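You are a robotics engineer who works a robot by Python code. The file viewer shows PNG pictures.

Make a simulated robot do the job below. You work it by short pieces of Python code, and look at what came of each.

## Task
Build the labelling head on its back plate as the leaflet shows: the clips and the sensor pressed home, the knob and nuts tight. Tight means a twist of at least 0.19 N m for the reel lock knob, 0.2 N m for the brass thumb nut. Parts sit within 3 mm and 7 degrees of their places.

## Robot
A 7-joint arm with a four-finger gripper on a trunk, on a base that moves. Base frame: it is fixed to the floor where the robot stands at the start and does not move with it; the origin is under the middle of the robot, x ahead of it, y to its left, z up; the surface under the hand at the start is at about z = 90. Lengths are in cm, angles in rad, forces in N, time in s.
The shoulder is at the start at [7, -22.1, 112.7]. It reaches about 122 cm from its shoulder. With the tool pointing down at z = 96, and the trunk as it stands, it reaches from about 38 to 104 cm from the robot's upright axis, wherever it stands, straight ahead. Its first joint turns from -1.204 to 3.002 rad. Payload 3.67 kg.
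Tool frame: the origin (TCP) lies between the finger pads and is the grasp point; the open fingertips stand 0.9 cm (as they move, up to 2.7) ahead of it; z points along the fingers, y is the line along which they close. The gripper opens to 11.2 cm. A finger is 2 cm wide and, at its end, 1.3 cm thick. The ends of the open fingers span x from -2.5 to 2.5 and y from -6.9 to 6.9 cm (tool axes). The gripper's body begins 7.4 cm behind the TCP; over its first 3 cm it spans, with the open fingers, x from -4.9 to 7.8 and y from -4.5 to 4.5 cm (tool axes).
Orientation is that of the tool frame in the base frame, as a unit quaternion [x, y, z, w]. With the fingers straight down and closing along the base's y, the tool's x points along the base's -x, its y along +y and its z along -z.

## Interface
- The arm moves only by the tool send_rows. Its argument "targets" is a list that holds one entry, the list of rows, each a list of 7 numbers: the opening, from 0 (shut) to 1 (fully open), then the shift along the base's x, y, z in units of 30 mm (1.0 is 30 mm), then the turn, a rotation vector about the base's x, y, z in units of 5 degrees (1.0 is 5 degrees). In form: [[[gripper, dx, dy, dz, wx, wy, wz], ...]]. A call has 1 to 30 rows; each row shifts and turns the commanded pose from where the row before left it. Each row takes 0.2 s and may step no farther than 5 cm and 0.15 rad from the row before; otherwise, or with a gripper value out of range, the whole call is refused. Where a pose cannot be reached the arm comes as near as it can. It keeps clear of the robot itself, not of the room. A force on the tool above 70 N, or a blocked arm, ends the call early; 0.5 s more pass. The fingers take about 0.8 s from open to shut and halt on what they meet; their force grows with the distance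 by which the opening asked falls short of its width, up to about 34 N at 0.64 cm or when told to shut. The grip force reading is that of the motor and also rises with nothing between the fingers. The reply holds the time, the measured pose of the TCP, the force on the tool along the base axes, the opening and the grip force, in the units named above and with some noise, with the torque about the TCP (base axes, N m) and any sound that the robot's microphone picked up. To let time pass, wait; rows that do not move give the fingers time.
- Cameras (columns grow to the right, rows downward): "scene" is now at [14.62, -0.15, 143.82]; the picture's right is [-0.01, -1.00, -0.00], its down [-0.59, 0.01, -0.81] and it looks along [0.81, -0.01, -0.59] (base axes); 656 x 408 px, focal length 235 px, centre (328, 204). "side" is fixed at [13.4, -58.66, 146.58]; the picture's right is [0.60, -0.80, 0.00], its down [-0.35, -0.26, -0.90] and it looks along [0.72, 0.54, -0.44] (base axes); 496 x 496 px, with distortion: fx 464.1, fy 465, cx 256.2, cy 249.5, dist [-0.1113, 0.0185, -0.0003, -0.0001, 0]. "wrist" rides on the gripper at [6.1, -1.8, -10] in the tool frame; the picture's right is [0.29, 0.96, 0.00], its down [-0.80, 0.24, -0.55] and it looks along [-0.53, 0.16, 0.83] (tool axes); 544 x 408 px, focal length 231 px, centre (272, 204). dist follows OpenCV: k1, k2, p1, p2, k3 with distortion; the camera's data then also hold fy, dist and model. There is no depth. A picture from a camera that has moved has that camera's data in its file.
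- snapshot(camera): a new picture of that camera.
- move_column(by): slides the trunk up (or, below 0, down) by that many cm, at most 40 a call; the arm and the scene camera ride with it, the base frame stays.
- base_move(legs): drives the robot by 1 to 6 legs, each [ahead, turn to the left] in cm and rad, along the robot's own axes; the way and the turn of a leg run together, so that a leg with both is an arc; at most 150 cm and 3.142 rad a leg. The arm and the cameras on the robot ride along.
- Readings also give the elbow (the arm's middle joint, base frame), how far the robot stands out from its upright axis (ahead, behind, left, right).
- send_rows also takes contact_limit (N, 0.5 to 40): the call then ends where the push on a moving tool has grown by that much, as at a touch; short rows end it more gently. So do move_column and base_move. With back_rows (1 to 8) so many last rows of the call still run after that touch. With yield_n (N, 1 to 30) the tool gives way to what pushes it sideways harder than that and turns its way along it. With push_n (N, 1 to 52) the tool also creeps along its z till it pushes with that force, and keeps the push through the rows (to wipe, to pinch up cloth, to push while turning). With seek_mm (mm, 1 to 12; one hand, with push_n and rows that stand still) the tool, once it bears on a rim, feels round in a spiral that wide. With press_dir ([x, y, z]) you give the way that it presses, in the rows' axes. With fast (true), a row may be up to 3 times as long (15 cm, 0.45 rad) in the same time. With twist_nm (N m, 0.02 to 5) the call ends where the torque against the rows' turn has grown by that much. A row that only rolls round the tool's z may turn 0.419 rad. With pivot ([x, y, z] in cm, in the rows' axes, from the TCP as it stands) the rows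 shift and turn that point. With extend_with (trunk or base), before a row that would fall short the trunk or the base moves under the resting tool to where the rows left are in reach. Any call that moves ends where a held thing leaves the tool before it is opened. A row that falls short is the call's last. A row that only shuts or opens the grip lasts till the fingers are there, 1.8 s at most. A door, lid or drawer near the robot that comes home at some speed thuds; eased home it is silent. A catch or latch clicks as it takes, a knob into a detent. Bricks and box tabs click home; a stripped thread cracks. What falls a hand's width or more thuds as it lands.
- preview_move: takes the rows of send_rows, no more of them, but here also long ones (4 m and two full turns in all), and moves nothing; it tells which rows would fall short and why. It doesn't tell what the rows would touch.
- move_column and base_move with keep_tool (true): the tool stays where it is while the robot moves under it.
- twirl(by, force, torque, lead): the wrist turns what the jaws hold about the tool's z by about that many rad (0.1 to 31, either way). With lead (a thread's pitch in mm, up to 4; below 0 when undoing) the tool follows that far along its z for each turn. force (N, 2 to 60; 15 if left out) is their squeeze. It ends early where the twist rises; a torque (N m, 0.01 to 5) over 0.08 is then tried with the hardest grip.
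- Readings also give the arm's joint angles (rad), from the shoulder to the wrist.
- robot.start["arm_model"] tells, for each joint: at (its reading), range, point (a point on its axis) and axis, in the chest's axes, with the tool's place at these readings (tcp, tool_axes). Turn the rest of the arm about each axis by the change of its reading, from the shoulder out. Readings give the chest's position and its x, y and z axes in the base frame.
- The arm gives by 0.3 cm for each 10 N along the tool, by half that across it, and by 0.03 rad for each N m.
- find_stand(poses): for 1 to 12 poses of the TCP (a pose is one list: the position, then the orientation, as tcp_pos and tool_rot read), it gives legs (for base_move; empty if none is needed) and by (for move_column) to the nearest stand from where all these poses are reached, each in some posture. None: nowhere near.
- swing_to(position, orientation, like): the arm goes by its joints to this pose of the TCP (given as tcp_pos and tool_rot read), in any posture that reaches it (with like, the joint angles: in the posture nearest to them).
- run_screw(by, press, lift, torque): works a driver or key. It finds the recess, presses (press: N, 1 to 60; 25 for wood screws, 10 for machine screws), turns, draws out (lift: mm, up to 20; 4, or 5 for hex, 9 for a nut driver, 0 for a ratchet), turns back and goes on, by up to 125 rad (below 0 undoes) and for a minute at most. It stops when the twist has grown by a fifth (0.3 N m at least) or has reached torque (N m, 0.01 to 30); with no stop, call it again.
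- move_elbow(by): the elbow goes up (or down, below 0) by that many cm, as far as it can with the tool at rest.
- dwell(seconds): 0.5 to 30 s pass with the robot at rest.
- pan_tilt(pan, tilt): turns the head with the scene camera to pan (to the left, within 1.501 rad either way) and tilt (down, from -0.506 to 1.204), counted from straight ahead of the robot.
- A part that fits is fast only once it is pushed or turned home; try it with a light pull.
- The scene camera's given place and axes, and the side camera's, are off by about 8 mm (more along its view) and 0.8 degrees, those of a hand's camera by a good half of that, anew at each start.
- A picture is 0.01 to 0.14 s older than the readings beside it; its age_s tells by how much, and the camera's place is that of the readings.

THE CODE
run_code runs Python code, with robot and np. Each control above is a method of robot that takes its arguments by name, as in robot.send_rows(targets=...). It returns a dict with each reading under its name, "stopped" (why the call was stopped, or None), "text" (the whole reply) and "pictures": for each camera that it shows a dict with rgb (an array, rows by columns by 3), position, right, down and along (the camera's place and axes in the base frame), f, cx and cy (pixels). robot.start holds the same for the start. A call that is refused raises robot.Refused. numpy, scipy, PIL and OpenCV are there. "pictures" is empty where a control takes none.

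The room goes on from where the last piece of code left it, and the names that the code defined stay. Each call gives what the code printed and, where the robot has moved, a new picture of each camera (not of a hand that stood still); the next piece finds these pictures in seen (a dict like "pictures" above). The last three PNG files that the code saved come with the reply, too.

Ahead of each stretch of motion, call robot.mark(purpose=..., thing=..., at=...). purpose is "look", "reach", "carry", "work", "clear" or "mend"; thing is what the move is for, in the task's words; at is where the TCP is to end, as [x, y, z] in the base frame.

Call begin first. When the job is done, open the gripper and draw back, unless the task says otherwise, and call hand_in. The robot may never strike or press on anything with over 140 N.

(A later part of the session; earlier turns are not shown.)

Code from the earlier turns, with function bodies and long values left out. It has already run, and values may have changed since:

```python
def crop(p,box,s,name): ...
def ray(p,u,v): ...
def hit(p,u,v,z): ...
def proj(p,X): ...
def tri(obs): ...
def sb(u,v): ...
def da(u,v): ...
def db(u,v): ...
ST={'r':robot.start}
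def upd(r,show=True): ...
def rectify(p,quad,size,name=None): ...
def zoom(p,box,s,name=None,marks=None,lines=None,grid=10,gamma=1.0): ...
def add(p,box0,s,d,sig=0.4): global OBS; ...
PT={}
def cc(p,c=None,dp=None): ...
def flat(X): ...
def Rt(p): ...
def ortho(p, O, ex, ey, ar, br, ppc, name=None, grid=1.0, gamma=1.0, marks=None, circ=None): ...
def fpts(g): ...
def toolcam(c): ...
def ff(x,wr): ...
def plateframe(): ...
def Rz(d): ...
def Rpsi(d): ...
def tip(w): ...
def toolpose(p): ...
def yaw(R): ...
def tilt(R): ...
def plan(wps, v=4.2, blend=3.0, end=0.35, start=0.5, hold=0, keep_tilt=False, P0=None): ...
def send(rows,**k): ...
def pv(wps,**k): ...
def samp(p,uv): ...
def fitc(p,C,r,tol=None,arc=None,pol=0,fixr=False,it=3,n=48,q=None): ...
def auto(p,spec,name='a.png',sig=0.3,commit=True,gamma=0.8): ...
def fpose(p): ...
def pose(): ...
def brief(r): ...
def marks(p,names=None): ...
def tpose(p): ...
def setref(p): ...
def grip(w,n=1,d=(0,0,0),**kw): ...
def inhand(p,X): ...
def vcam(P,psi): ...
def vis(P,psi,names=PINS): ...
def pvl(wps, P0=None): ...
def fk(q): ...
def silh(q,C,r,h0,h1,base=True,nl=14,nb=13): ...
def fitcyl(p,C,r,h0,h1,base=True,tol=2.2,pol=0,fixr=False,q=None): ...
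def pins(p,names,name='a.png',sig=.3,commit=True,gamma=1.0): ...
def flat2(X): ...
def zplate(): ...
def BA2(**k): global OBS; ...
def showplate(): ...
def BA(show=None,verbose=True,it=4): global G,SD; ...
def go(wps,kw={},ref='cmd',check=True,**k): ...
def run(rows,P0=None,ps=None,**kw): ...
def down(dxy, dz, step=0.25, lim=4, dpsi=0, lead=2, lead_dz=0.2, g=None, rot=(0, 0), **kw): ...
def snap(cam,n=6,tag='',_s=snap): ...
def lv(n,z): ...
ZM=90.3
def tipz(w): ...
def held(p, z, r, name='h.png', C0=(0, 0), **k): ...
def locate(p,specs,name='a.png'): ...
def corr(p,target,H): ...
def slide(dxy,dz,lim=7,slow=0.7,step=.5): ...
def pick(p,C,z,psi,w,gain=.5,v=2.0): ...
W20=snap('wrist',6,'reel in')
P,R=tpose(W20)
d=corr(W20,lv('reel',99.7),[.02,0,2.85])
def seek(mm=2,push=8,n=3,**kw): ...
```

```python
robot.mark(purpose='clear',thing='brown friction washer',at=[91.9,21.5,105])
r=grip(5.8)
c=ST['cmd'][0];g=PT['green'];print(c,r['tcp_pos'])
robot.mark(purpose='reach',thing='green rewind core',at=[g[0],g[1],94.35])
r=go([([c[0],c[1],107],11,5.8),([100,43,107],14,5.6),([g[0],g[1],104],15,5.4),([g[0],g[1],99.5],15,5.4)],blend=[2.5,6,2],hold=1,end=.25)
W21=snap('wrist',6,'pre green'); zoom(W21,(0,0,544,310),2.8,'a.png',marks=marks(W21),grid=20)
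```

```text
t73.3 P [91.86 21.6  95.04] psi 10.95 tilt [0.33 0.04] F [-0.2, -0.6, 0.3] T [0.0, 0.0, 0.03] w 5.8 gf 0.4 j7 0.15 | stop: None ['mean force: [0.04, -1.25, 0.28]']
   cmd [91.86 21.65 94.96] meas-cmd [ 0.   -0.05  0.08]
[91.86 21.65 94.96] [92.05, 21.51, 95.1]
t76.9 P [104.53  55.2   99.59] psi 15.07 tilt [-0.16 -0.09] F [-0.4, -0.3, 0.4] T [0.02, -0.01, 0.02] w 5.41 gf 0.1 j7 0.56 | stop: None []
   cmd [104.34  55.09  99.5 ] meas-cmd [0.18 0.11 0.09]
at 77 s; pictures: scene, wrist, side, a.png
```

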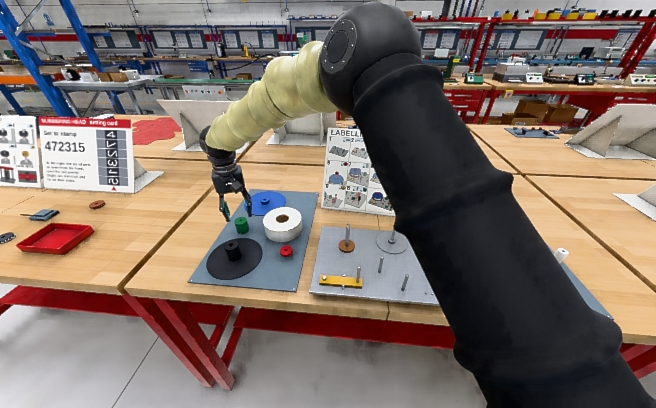

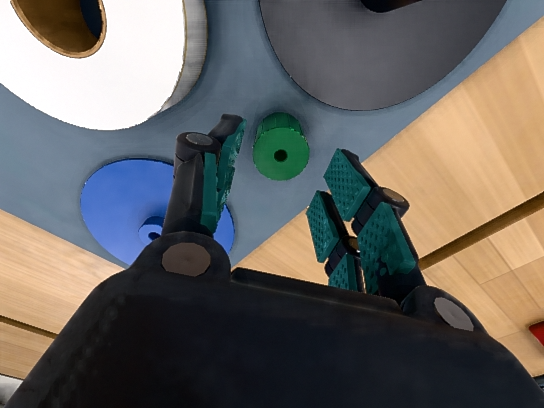

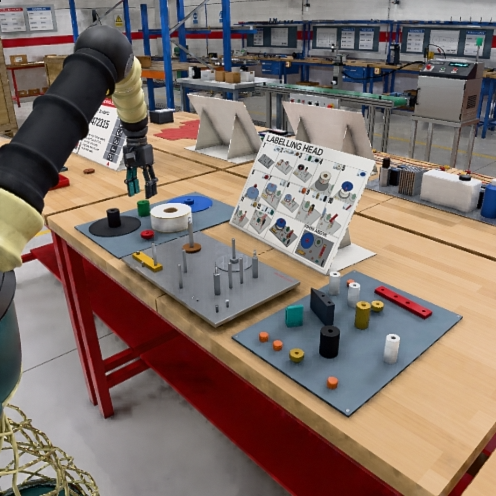

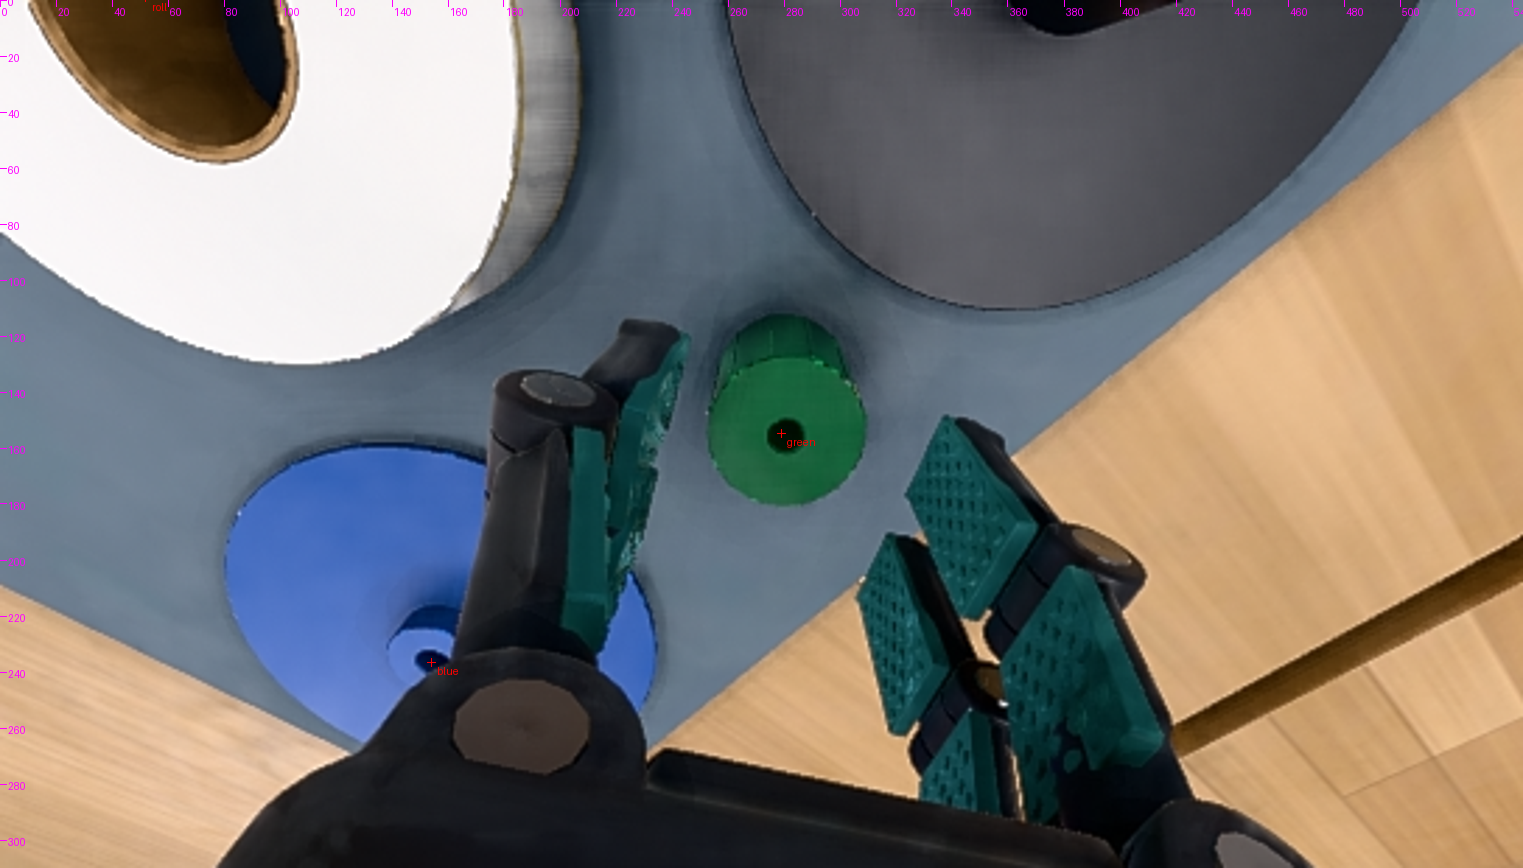

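```python
o=auto(W21,dict(green=dict(r=.44,pol=1,tol=.2),blue=dict(r=.62,pol=1,tol=.2,arc=(150,400),sig=.4),roll=dict(r=2.2,tol=.1,pol=1,arc=(-70,90),sig=.5)),'a.png',sig=.25)
BA(show=W21['id'],it=2)
for n in 'green roll'.split(): print(n,PT[n],SD[n])
o=auto(W21,dict(green=dict(r=1.95,tol=.15),roll=dict(r=6.15,tol=.25,pol=-1,arc=(-35,100)),rollI=dict(C=PT['roll'],r=2.0,tol=.1,pol=1,arc=(-70,90)),hubD=dict(C=lv('hub',90.65),r=8,tol=.3,arc=(-60,60))),'b.png',commit=False)
r=pick(W21,PT['green'],94.35,15,5.4,gain=.7)
r=grip(0,n=2)
W22=snap('wrist',6,'green held'); zoom(W22,(100,0,544,310),3.4,'a.png',marks=marks(W22),grid=20)
```

```text
green C [104.35  55.23  94.65] r 0.463 e 0.10 d [0.   0.14]
blue C [119.6   49.71  91.97] r 0.629 e 0.07 d [-0.    0.08]
roll C [103.36  41.26  95.15] r 2.266 e 0.22 d [-0.05  0.03]
wrist [-0.42  0.21 -0.41] [-0.11 -0.09 -0.45] delta [0.01 0.04 0.15] last step 0.015
35 wrist pre green n 3 rms 0.16 dp [ 0.04 -0.05 -0.04] [-0.01 -0.    0.01] []
green [104.39  55.18  94.61] [0.09 0.09 0.2 ]
roll [103.41  41.24  95.14] [0.06 0.06 0.14]
green C [104.36  55.18  94.61] r 1.993 e 0.27 d [-0.03  0.  ]
roll C [103.52  41.44  95.14] r 6.140 e 0.26 d [0.11 0.21]
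rollI C [103.72  41.18  95.14] r 1.818 e 0.11 d 
hubD C [92.31 55.21 90.65] r 8.014 e 0.12 d 
meas-chain [0.23 0.06 0.04]
t78.2 P [104.16  55.1   94.41] psi 15.10 tilt [-0.18 -0.12] F [-0.4, 0.2, -0.8] T [-0.01, -0.02, 0.02] w 5.41 gf 0.0 j7 0.58 | stop: None []
   cmd [104.23  55.14  94.35] meas-cmd [-0.07 -0.04  0.06]
t79.5 P [104.24  55.15  94.53] psi 15.05 tilt [-0.2  -0.14] F [0.3, 0.5, 0.3] T [0.04, 0.02, 0.02] w 3.76 gf 33.9 j7 0.58 | stop: None ['mean force: [-0.29, 0.07, 0.02]']
   cmd [104.23  55.14  94.35] meas-cmd [0.01 0.01 0.18]
at 80 s; pictures: scene, wrist, side, b.png, a.png
```

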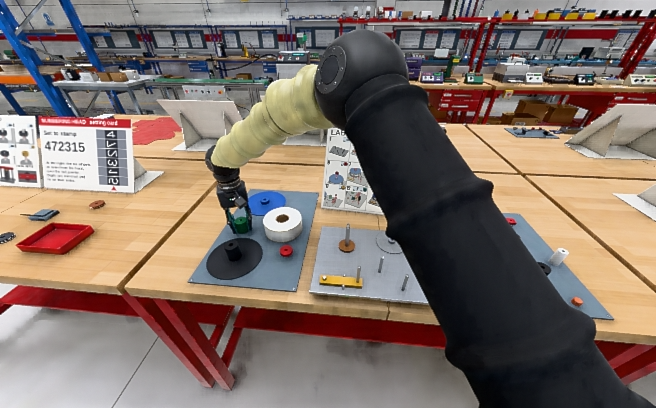

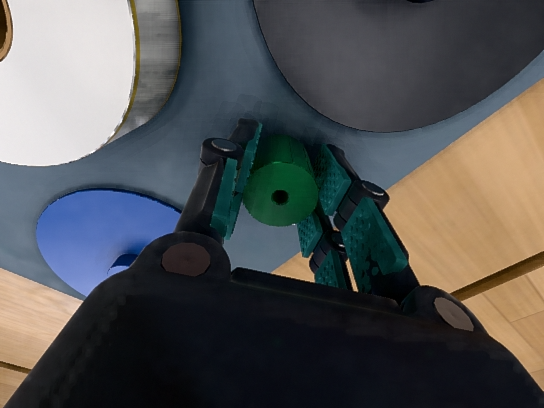

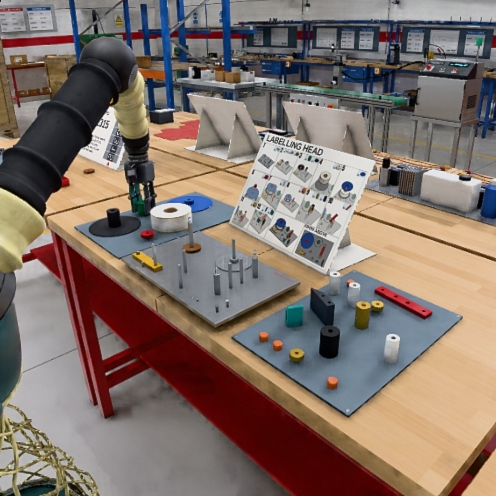

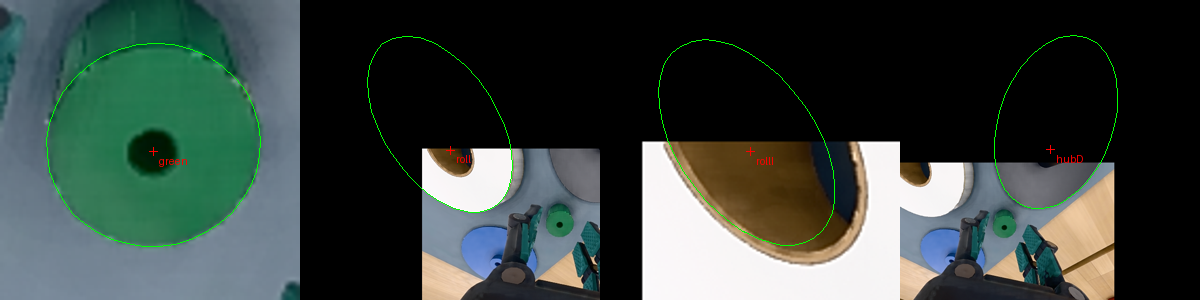

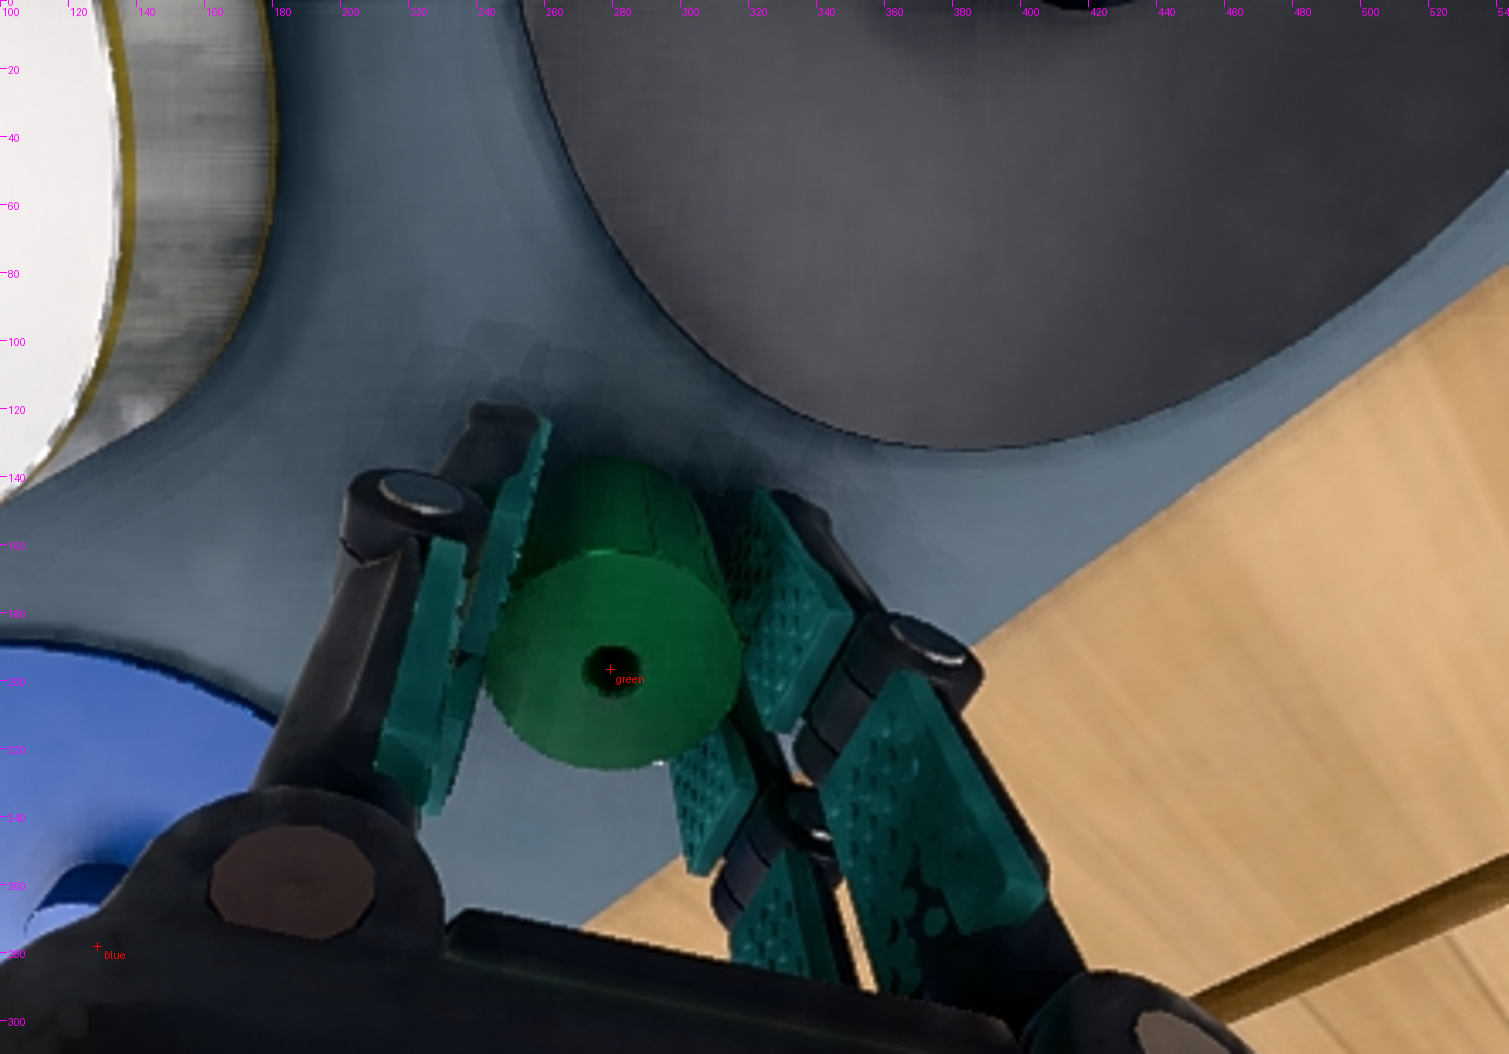

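```python
zt=94.45
Ht=held(W22,zt-94.65,.46,pol=1,name=None);held(W22,zt-94.65,1.98,name=None,tol=.15);Hb=held(W22,zt-ZM,1.98,name='b.png',arc=(140,220),fixr=True,tol=.2)
T=PT['rew'];c=ST['cmd'][0]
robot.mark(purpose='carry',thing='green rewind core',at=[T[0],T[1],97.5])
tg=T-Rpsi(12)@np.r_[Ht[:2],0]
r=go([([c[0],c[1],104],15,0),([101,35,108],14,0),([tg[0]+3,tg[1]+4,107.5],12,0),([tg[0],tg[1],106],12,0),([tg[0],tg[1],103.5],12,0)],blend=[5,6,3,1.2],end=.14,hold=1)
W23=snap('wrist',6,'green over rew'); zoom(W23,(0,0,544,310),2.8,'a.png',marks=marks(W23),grid=20)
```

```text
held [-0.11 -0.01 -0.2 ] r 0.454 e 0.28
held [-0.12  0.03 -0.2 ] r 1.963 e 0.22
held [-0.08  0.03  4.15] r 1.980 e 0.16
t83.6 P [ 92.15   7.29 103.49] psi 11.78 tilt [-0.06  0.08] F [0.2, 0.1, -0.7] T [0.03, -0.01, 0.02] w 3.76 gf 33.5 j7 0.36 | stop: None []
   cmd [ 92.29   7.45 103.5 ] meas-cmd [-0.13 -0.15 -0.01]
at 84 s; pictures: scene, wrist, side, b.png, a.png
```

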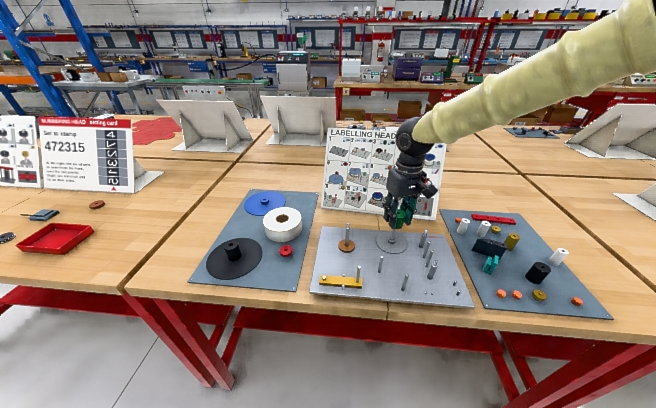

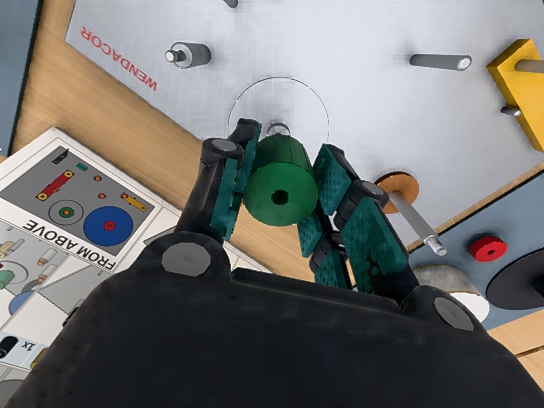

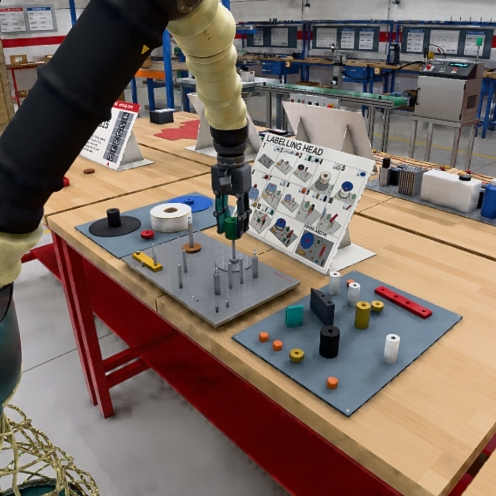

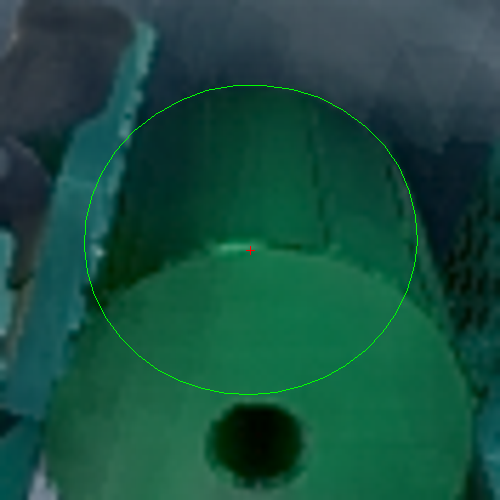

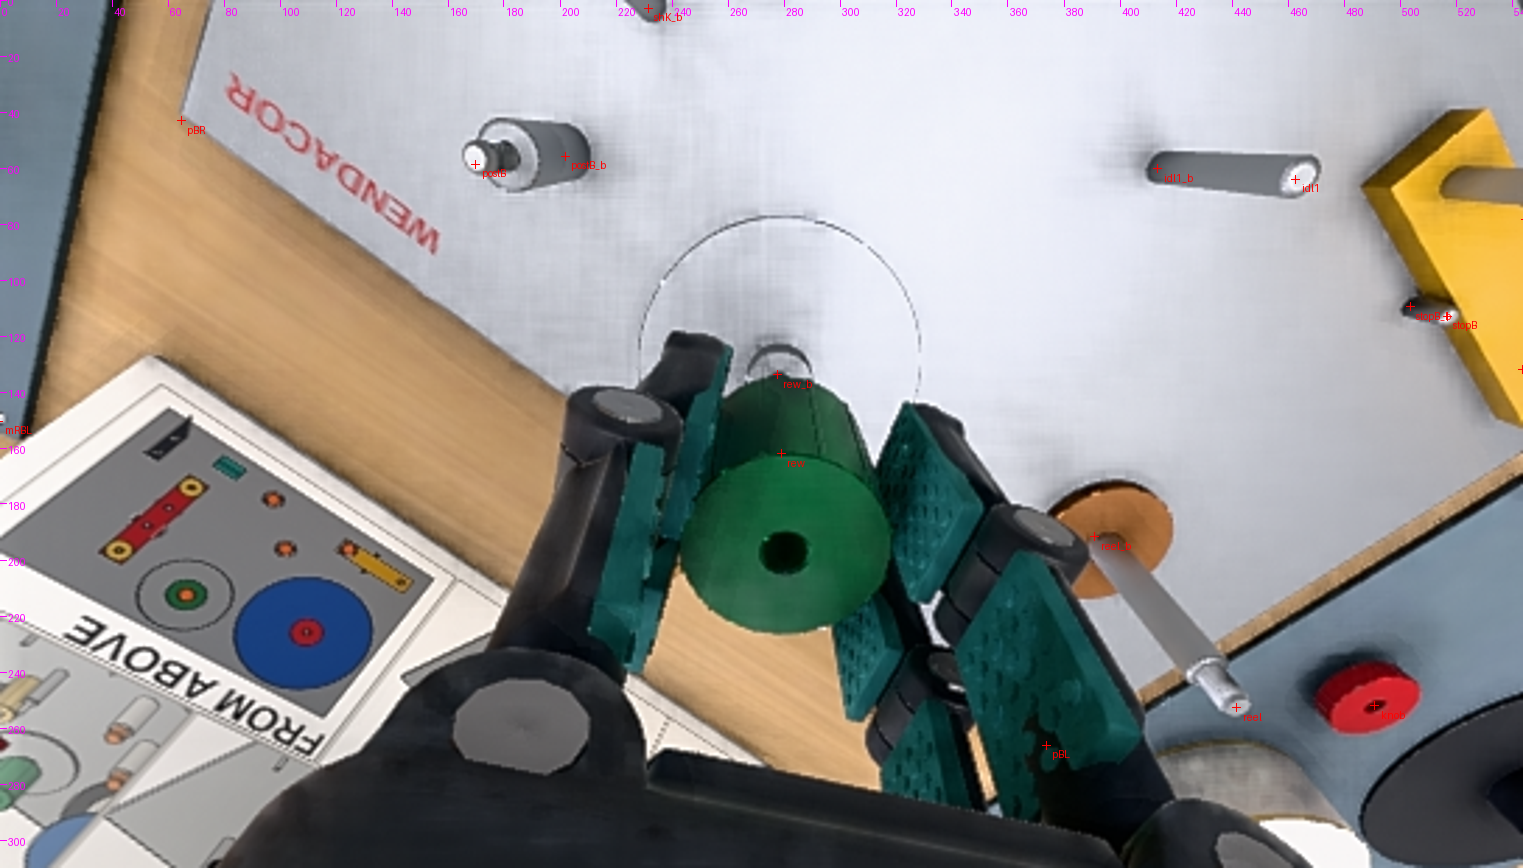

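```python
auto(W23,dict(idl1=dict(r=.28,pol=-1,tol=.15),postB=dict(r=.2,pol=-1,tol=.15),knob=dict(r=.45,pol=1,tol=.25,sig=.5)),'b.png',sig=.4)
P,R=locate(W23,[('idl1',dict(tol=3)),('postB',dict(tol=3,h1=4.5))])
Ht=held(W23,-0.2,1.97,name=None,tol=.15);Hb=held(W23,4.15,1.98,name=None,arc=(140,220),fixr=True,tol=.2)
print('chain',ST['cmd'][0],'meas-chain',P-ST['cmd'][0]);d=corr(W23,PT['rew'],[-.09,.03,4.15])
```

```text
idl1 C [81.92 14.14 97.87] r 0.265 e 0.09 d [-0.08  0.07]
postB C [89.83 -0.93 98.92] r 0.199 e 0.05 d [-0.1  -0.02]
knob C [92.35 39.84 91.99] r 0.416 e 0.13 d [0.02 0.04]
idl1 [81.93 14.13 92.07] r 0.394 e 0.09 d [-0.08  0.05]
postB [89.82 -0.89 92.07] r 0.688 e 0.11 d [-0.11  0.01]
wrist [-0.42  0.21 -0.41] [-0.12 -0.09 -0.45] delta [0.01 0.04 0.15] last step 0.012
37 wrist green over rew n 5 rms 0.26 dp [ 0.07 -0.01 -0.04] [-0.   -0.02  0.11] []
at [ 92.23   7.29 103.46] psi 11.88 [-0.04  0.08] read [ 92.36   7.26 103.68]
held [-0.11  0.03 -0.2 ] r 1.952 e 0.16
held [-0.11  0.01  4.15] r 1.980 e 0.16
chain [ 92.29   7.45 103.5 ] meas-chain [-0.06 -0.16 -0.04]
corr [ 0.09  0.12 -0.61]
at 84 s; pictures: b.png, a.png
```

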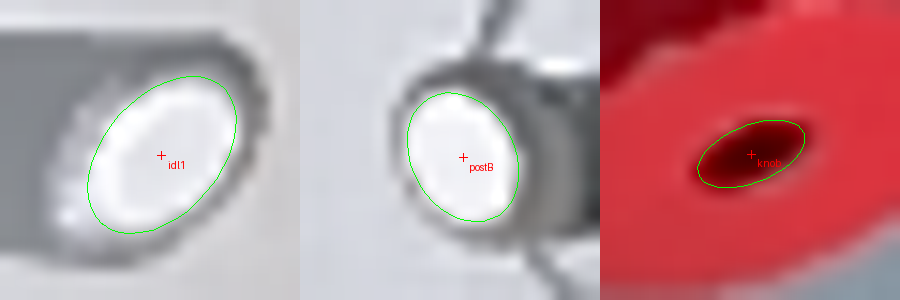

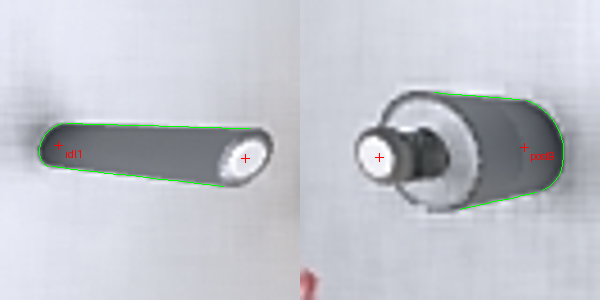

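```python
r=down((0.04,0.05),1.5,step=.2,lead=1,lead_dz=0.1,lim=11)
```

```text
t85.5 P [ 92.34   7.46 102.06] psi 11.69 tilt [-0.01 -0.18] F [-1.0, -2.8, -0.2] T [-0.1, 0.02, 0.02] w 3.76 gf 33.3 j7 0.37 | stop: None []
   cmd [ 92.33   7.5  102.  ] meas-cmd [ 0.01 -0.04  0.06]
at 86 s; pictures: scene, wrist, side
```

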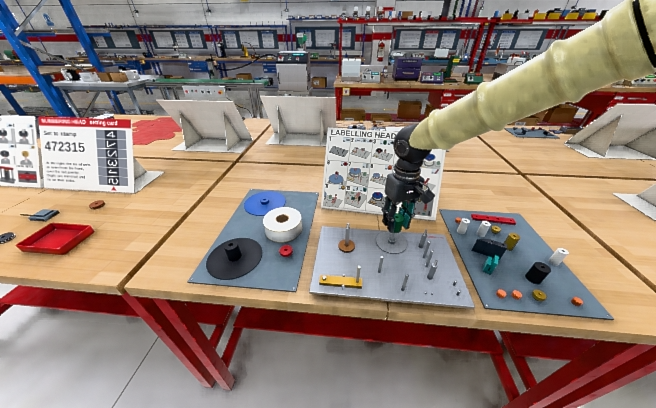

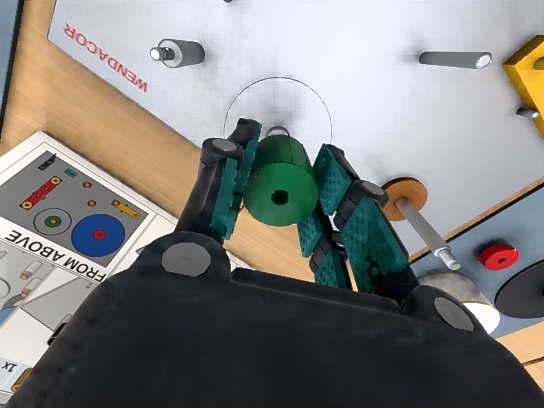

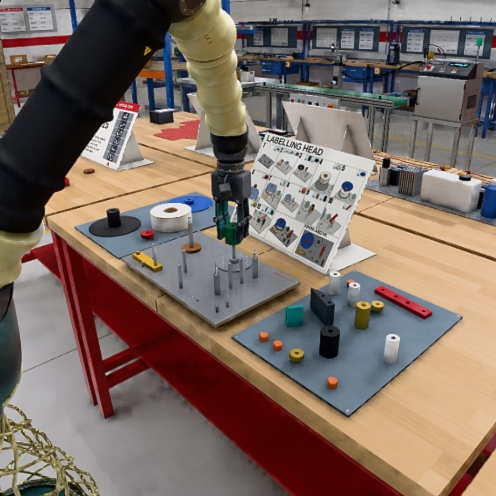

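```python
r=slide((-0.03,-0.06),4.55)
assert pose()[0][2]<97.8
robot.mark(purpose='clear',thing='green rewind core',at=[92.3,7.4,105])
if ST['cmd'] is None: ST['cmd']=(np.r_[92.30,7.44,pose()[0][2]],Rpsi(12))
r=grip(5.2)
c=ST['cmd'][0];g=PT['hub'];print(g)
robot.mark(purpose='reach',thing='black reel flange',at=[g[0],g[1],95.0])
r=go([([c[0],c[1],107],12,5.2),([92.3,35,107.5],12,5.3),([g[0],g[1],105],12,5.4),([g[0],g[1],100.3],12,5.4)],blend=[3,6,2.5],hold=1,end=.25)
W24=snap('wrist',6,'pre hub'); zoom(W24,(0,0,544,310),2.8,'a.png',marks=marks(W24),grid=20)
```

```text
t88.5 P [92.26  7.49 97.57] psi 11.72 tilt [ 0.07 -0.06] F [1.0, -1.1, 5.2] T [-0.06, 0.02, -0.01] w 3.76 gf 33.2 j7 0.39 | stop: None ['mean force: [0.83, -2.39, 4.23]']
   cmd [92.3   7.44 97.45] meas-cmd [-0.04  0.06  0.12]
t89.5 P [92.29  7.53 97.55] psi 11.71 tilt [-0.02  0.04] F [-0.3, 0.1, -0.7] T [0.01, 0.01, 0.02] w 5.26 gf 0.0 j7 0.39 | stop: None ['mean force: [0.09, -0.03, 0.5]']
   cmd [92.3   7.44 97.45] meas-cmd [-0.    0.09  0.1 ]
[92.37 55.07 95.56]
t93.4 P [ 92.29  55.07 100.29] psi 11.69 tilt [-0.22 -0.14] F [0.3, -0.3, 0.2] T [0.0, -0.01, 0.02] w 5.34 gf 0.0 j7 0.73 | stop: None []
   cmd [ 92.37  55.07 100.3 ] meas-cmd [-0.09  0.   -0.01]
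at 93 s; pictures: scene, wrist, side, a.png
```

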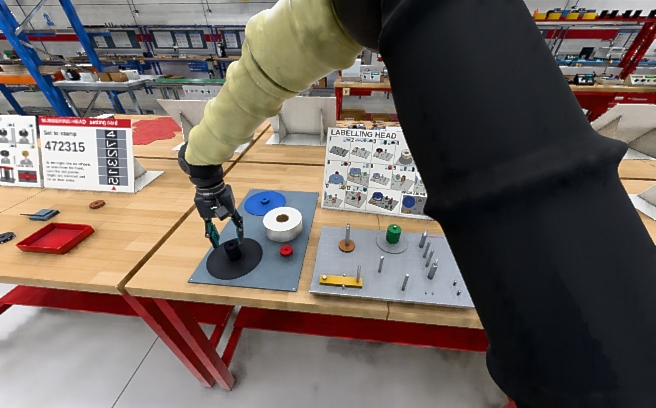

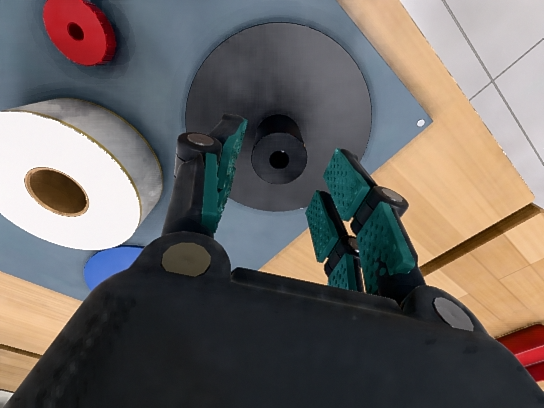

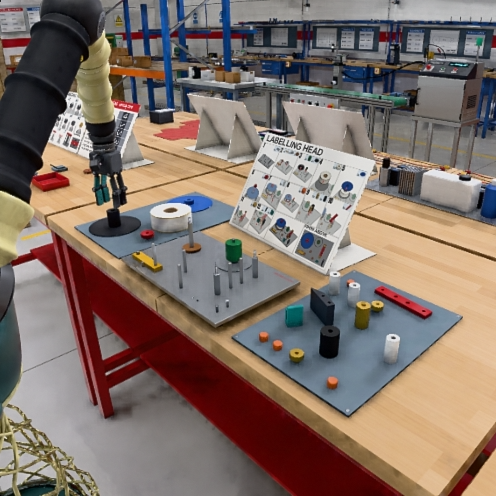

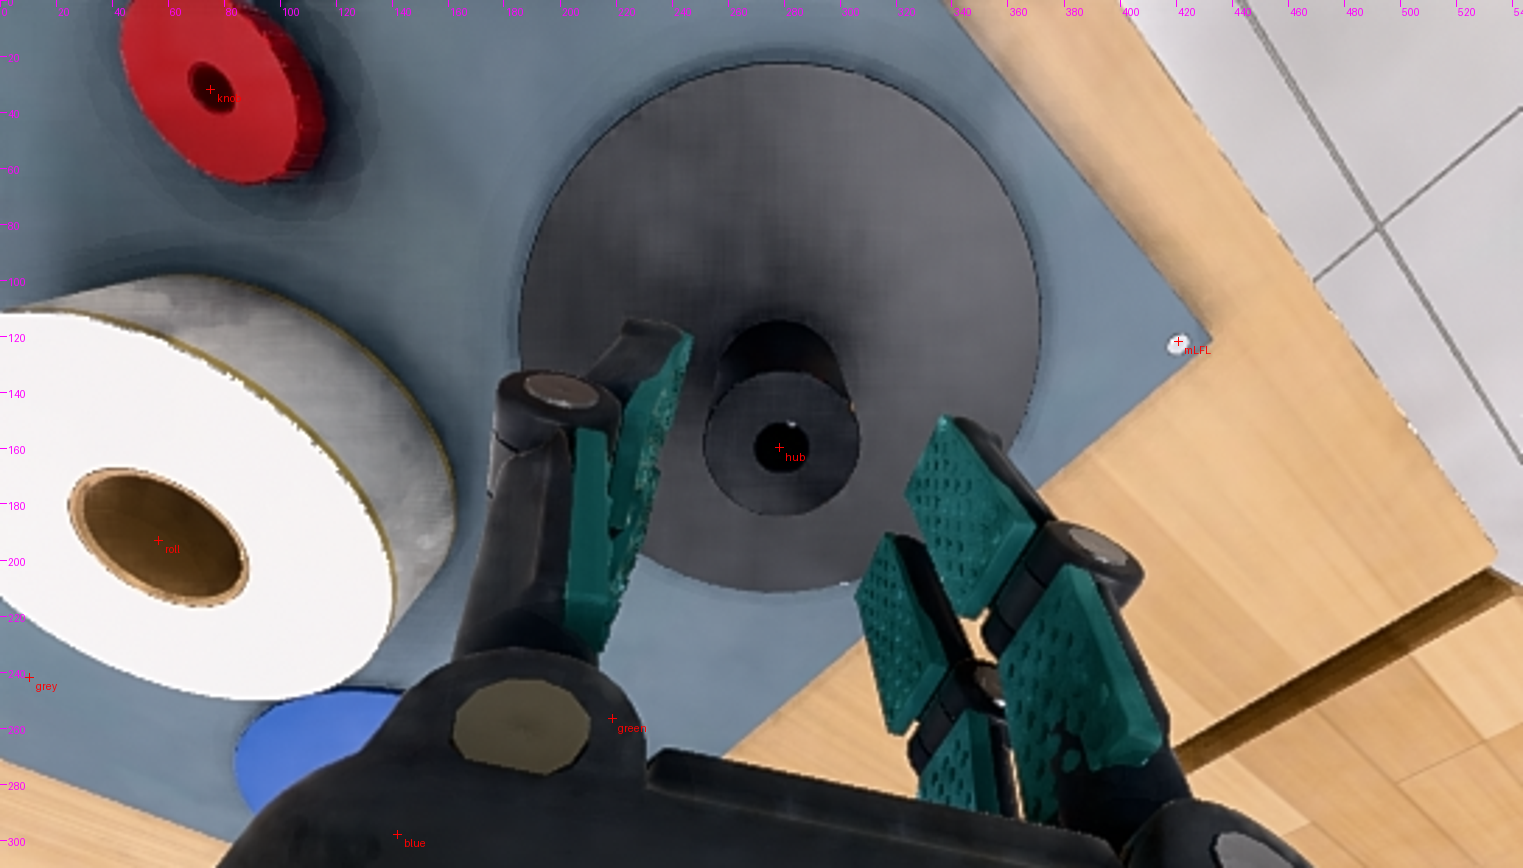

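```python
o=auto(W24,dict(hub=dict(r=.65,pol=1,tol=.2),knob=dict(r=.46,pol=1,tol=.2),mLFL=dict(r=.3,pol=-1,tol=.2),roll=dict(r=2.27,tol=.12,pol=1)),'a.png',sig=.25)
BA(show=W24['id'],it=2)
for n in 'hub roll knob'.split(): print(n,PT[n],SD[n])
o=auto(W24,dict(hub=dict(r=1.9,tol=.15),roll=dict(r=6.15,tol=.2,pol=-1,arc=(0,200)),rollI=dict(C=PT['roll'],r=2.03,tol=.1,pol=1),rollB=dict(C=lv('roll',ZM),r=6.2,tol=.25,arc=(90,190)),hubD=dict(C=lv('hub',90.65),r=8,tol=.3,arc=(100,280))),'b.png',commit=False)
r=pick(W24,PT['hub'],95.0,12,5.4,gain=.2)
r=grip(0,n=2)
W25=snap('wrist',6,'hub held'); zoom(W25,(100,0,544,310),3.4,'a.png',marks=marks(W25),grid=20)
```

```text
hub C [92.36 55.14 95.56] r 0.686 e 0.09 d [-0.01  0.07]
knob C [92.32 39.83 91.98] r 0.493 e 0.14 d [-0.01  0.02]
mLFL C [85.39 65.34 90.2 ] r 0.289 e 0.12 d [0.07 0.08]
roll C [103.44  41.32  95.14] r 2.291 e 0.15 d [0.03 0.08]
wrist [-0.42  0.21 -0.4 ] [-0.12 -0.08 -0.46] delta [0.01 0.05 0.15] last step 0.008
38 wrist pre hub n 4 rms 0.13 dp [-0.   -0.05 -0.01] [-0.  0. -0.] []
hub [92.36 55.09 95.55] [0.06 0.07 0.15]
roll [103.43  41.26  95.13] [0.06 0.06 0.14]
knob [92.32 39.8  91.99] [0.05 0.06 0.14]
hub C [92.37 55.09 95.55] r 1.939 e 0.19 d [ 0.01 -0.  ]
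roll C [103.41  41.31  95.13] r 6.179 e 0.18 d [-0.02  0.04]
rollI C [103.34  41.34  95.13] r 1.998 e 0.06 d 
rollB C [103.24  41.4   90.3 ] r 5.973 e 0.15 d 
hubD C [92.41 55.07 90.65] r 8.007 e 0.19 d 
meas-chain [-0.09 -0.05 -0.02]
t94.8 P [92.36 55.19 94.92] psi 11.62 tilt [-0.2  -0.11] F [0.5, -0.1, 0.6] T [0.03, -0.02, -0.01] w 5.34 gf 0.1 j7 0.75 | stop: None []
   cmd [92.38 55.1  95.  ] meas-cmd [-0.03  0.08 -0.08]
t95.8 P [92.3  55.19 94.94] psi 11.67 tilt [-0.2  -0.06] F [-0.7, 0.4, 0.2] T [-0.07, 0.08, 0.01] w 3.68 gf 34.1 j7 0.75 | stop: None ['mean force: [0.07, 0.06, 0.61]']
   cmd [92.38 55.1  95.  ] meas-cmd [-0.08  0.09 -0.06]
at 96 s; pictures: scene, wrist, side, b.png, a.png
```

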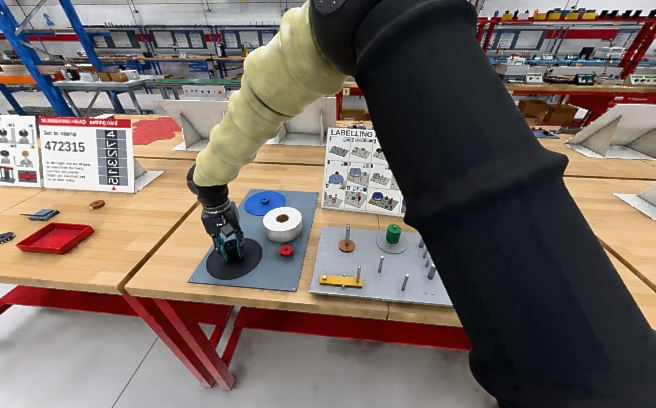

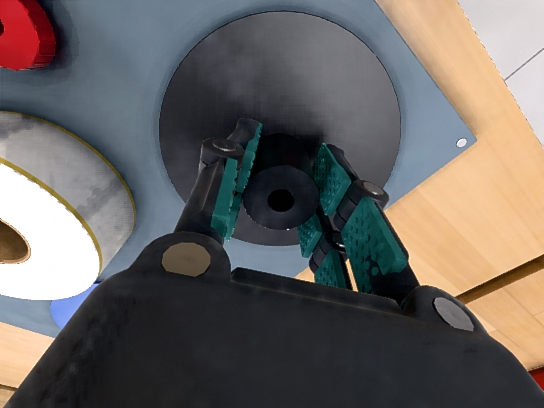

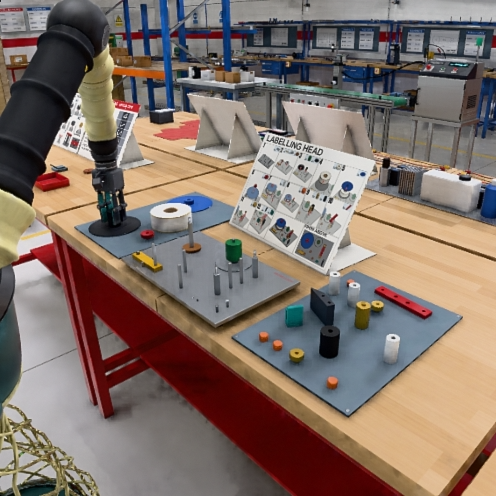

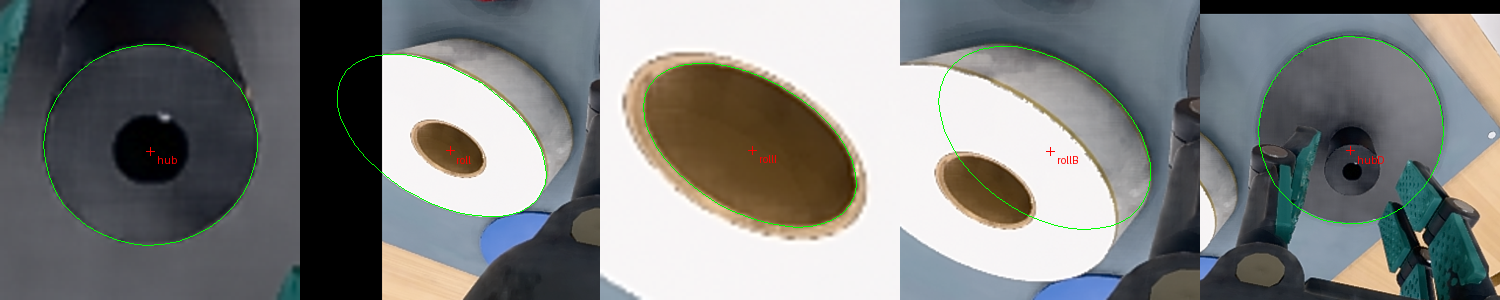

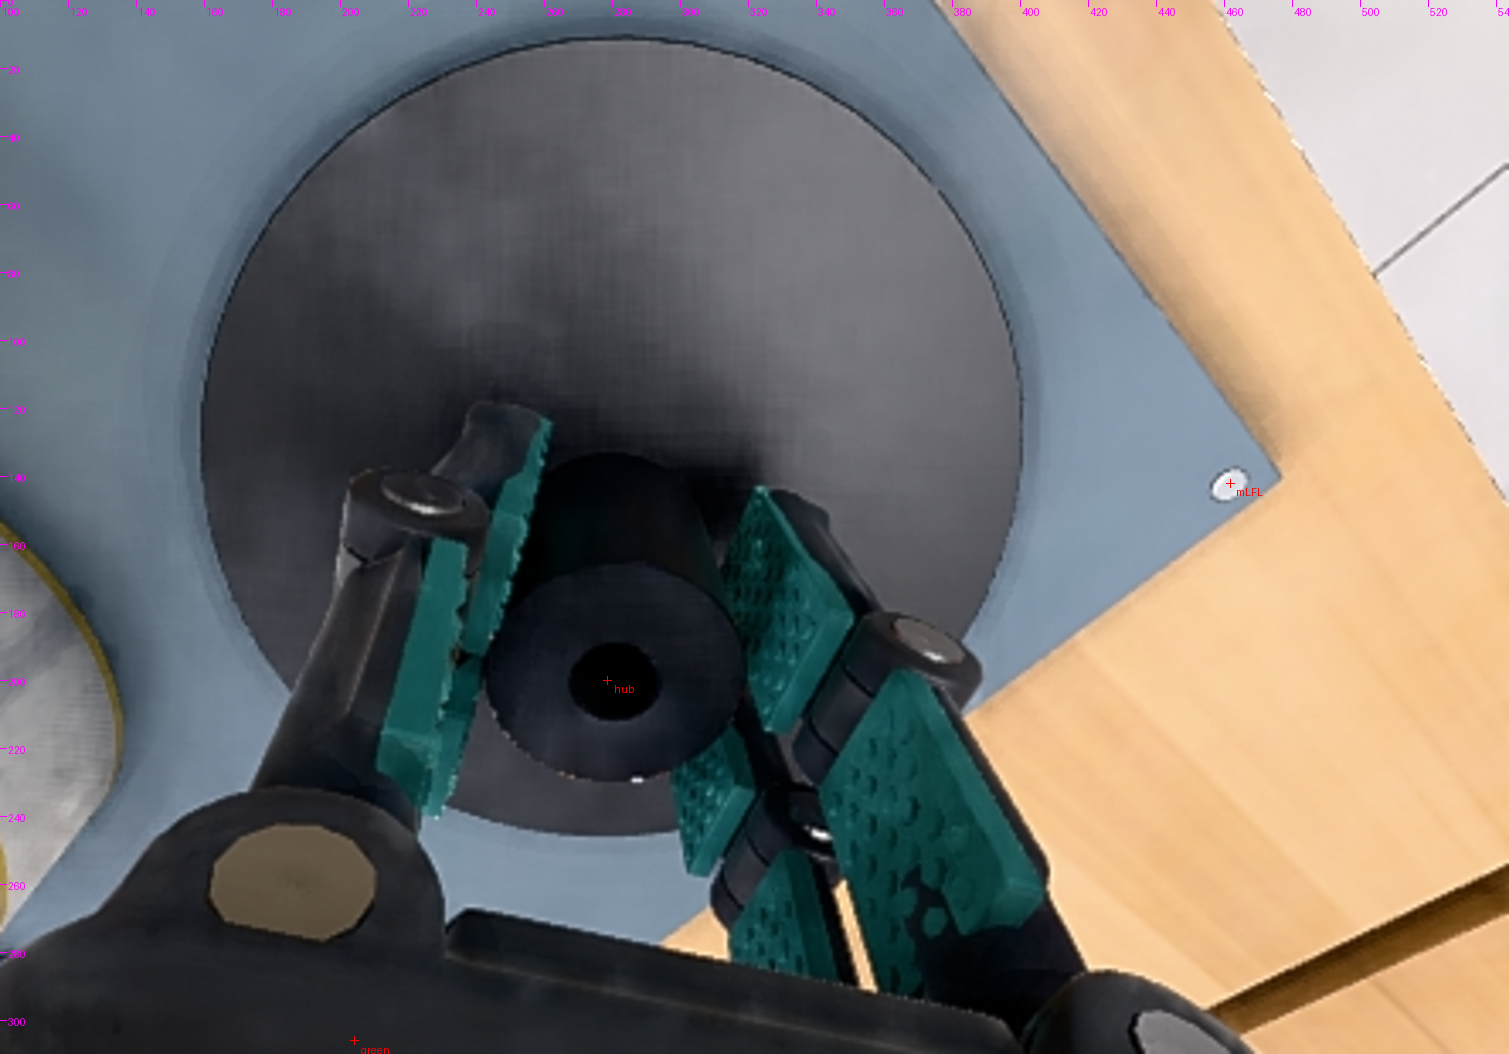

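```python
zt=94.96
Ht=held(W25,zt-95.57,.68,pol=1,name=None);held(W25,zt-95.57,1.92,name=None,tol=.15);Hb=held(W25,zt-90.65,8.0,name='b.png',arc=(90,270),tol=.25)
T=PT['reel'];c=ST['cmd'][0]
robot.mark(purpose='carry',thing='black reel flange',at=[T[0],T[1],97.6])
Hh=(Ht+Hb)/2
tg=T-Rpsi(10)@np.r_[Hh[:2],0];print(T,tg)
r=go([([c[0]-.3,c[1],106],12,0),([91.9,35,109.5],11,0),([tg[0],tg[1],109],10,0),([tg[0],tg[1],106.4],10,0)],blend=[4,6,1.5],end=.14,hold=1)
W26=snap('wrist',6,'hub over reel'); zoom(W26,(0,0,544,310),2.8,'a.png',marks=marks(W26),grid=20)
```

```text
held [-0.05  0.02 -0.61] r 0.691 e 0.12
held [-0.05  0.01 -0.61] r 1.916 e 0.18
held [-0.09  0.    4.31] r 7.947 e 0.15
[ 91.88  21.48 101.21] [ 91.82  21.46 101.21]
t99.1 P [ 91.72  21.49 106.46] psi 9.96 tilt [-0.11  0.13] F [-0.9, 0.9, -1.2] T [-0.01, -0.03, -0.02] w 3.68 gf 33.6 j7 0.52 | stop: None []
   cmd [ 91.82  21.46 106.4 ] meas-cmd [-0.1   0.03  0.06]
at 99 s; pictures: scene, wrist, side, b.png, a.png
```

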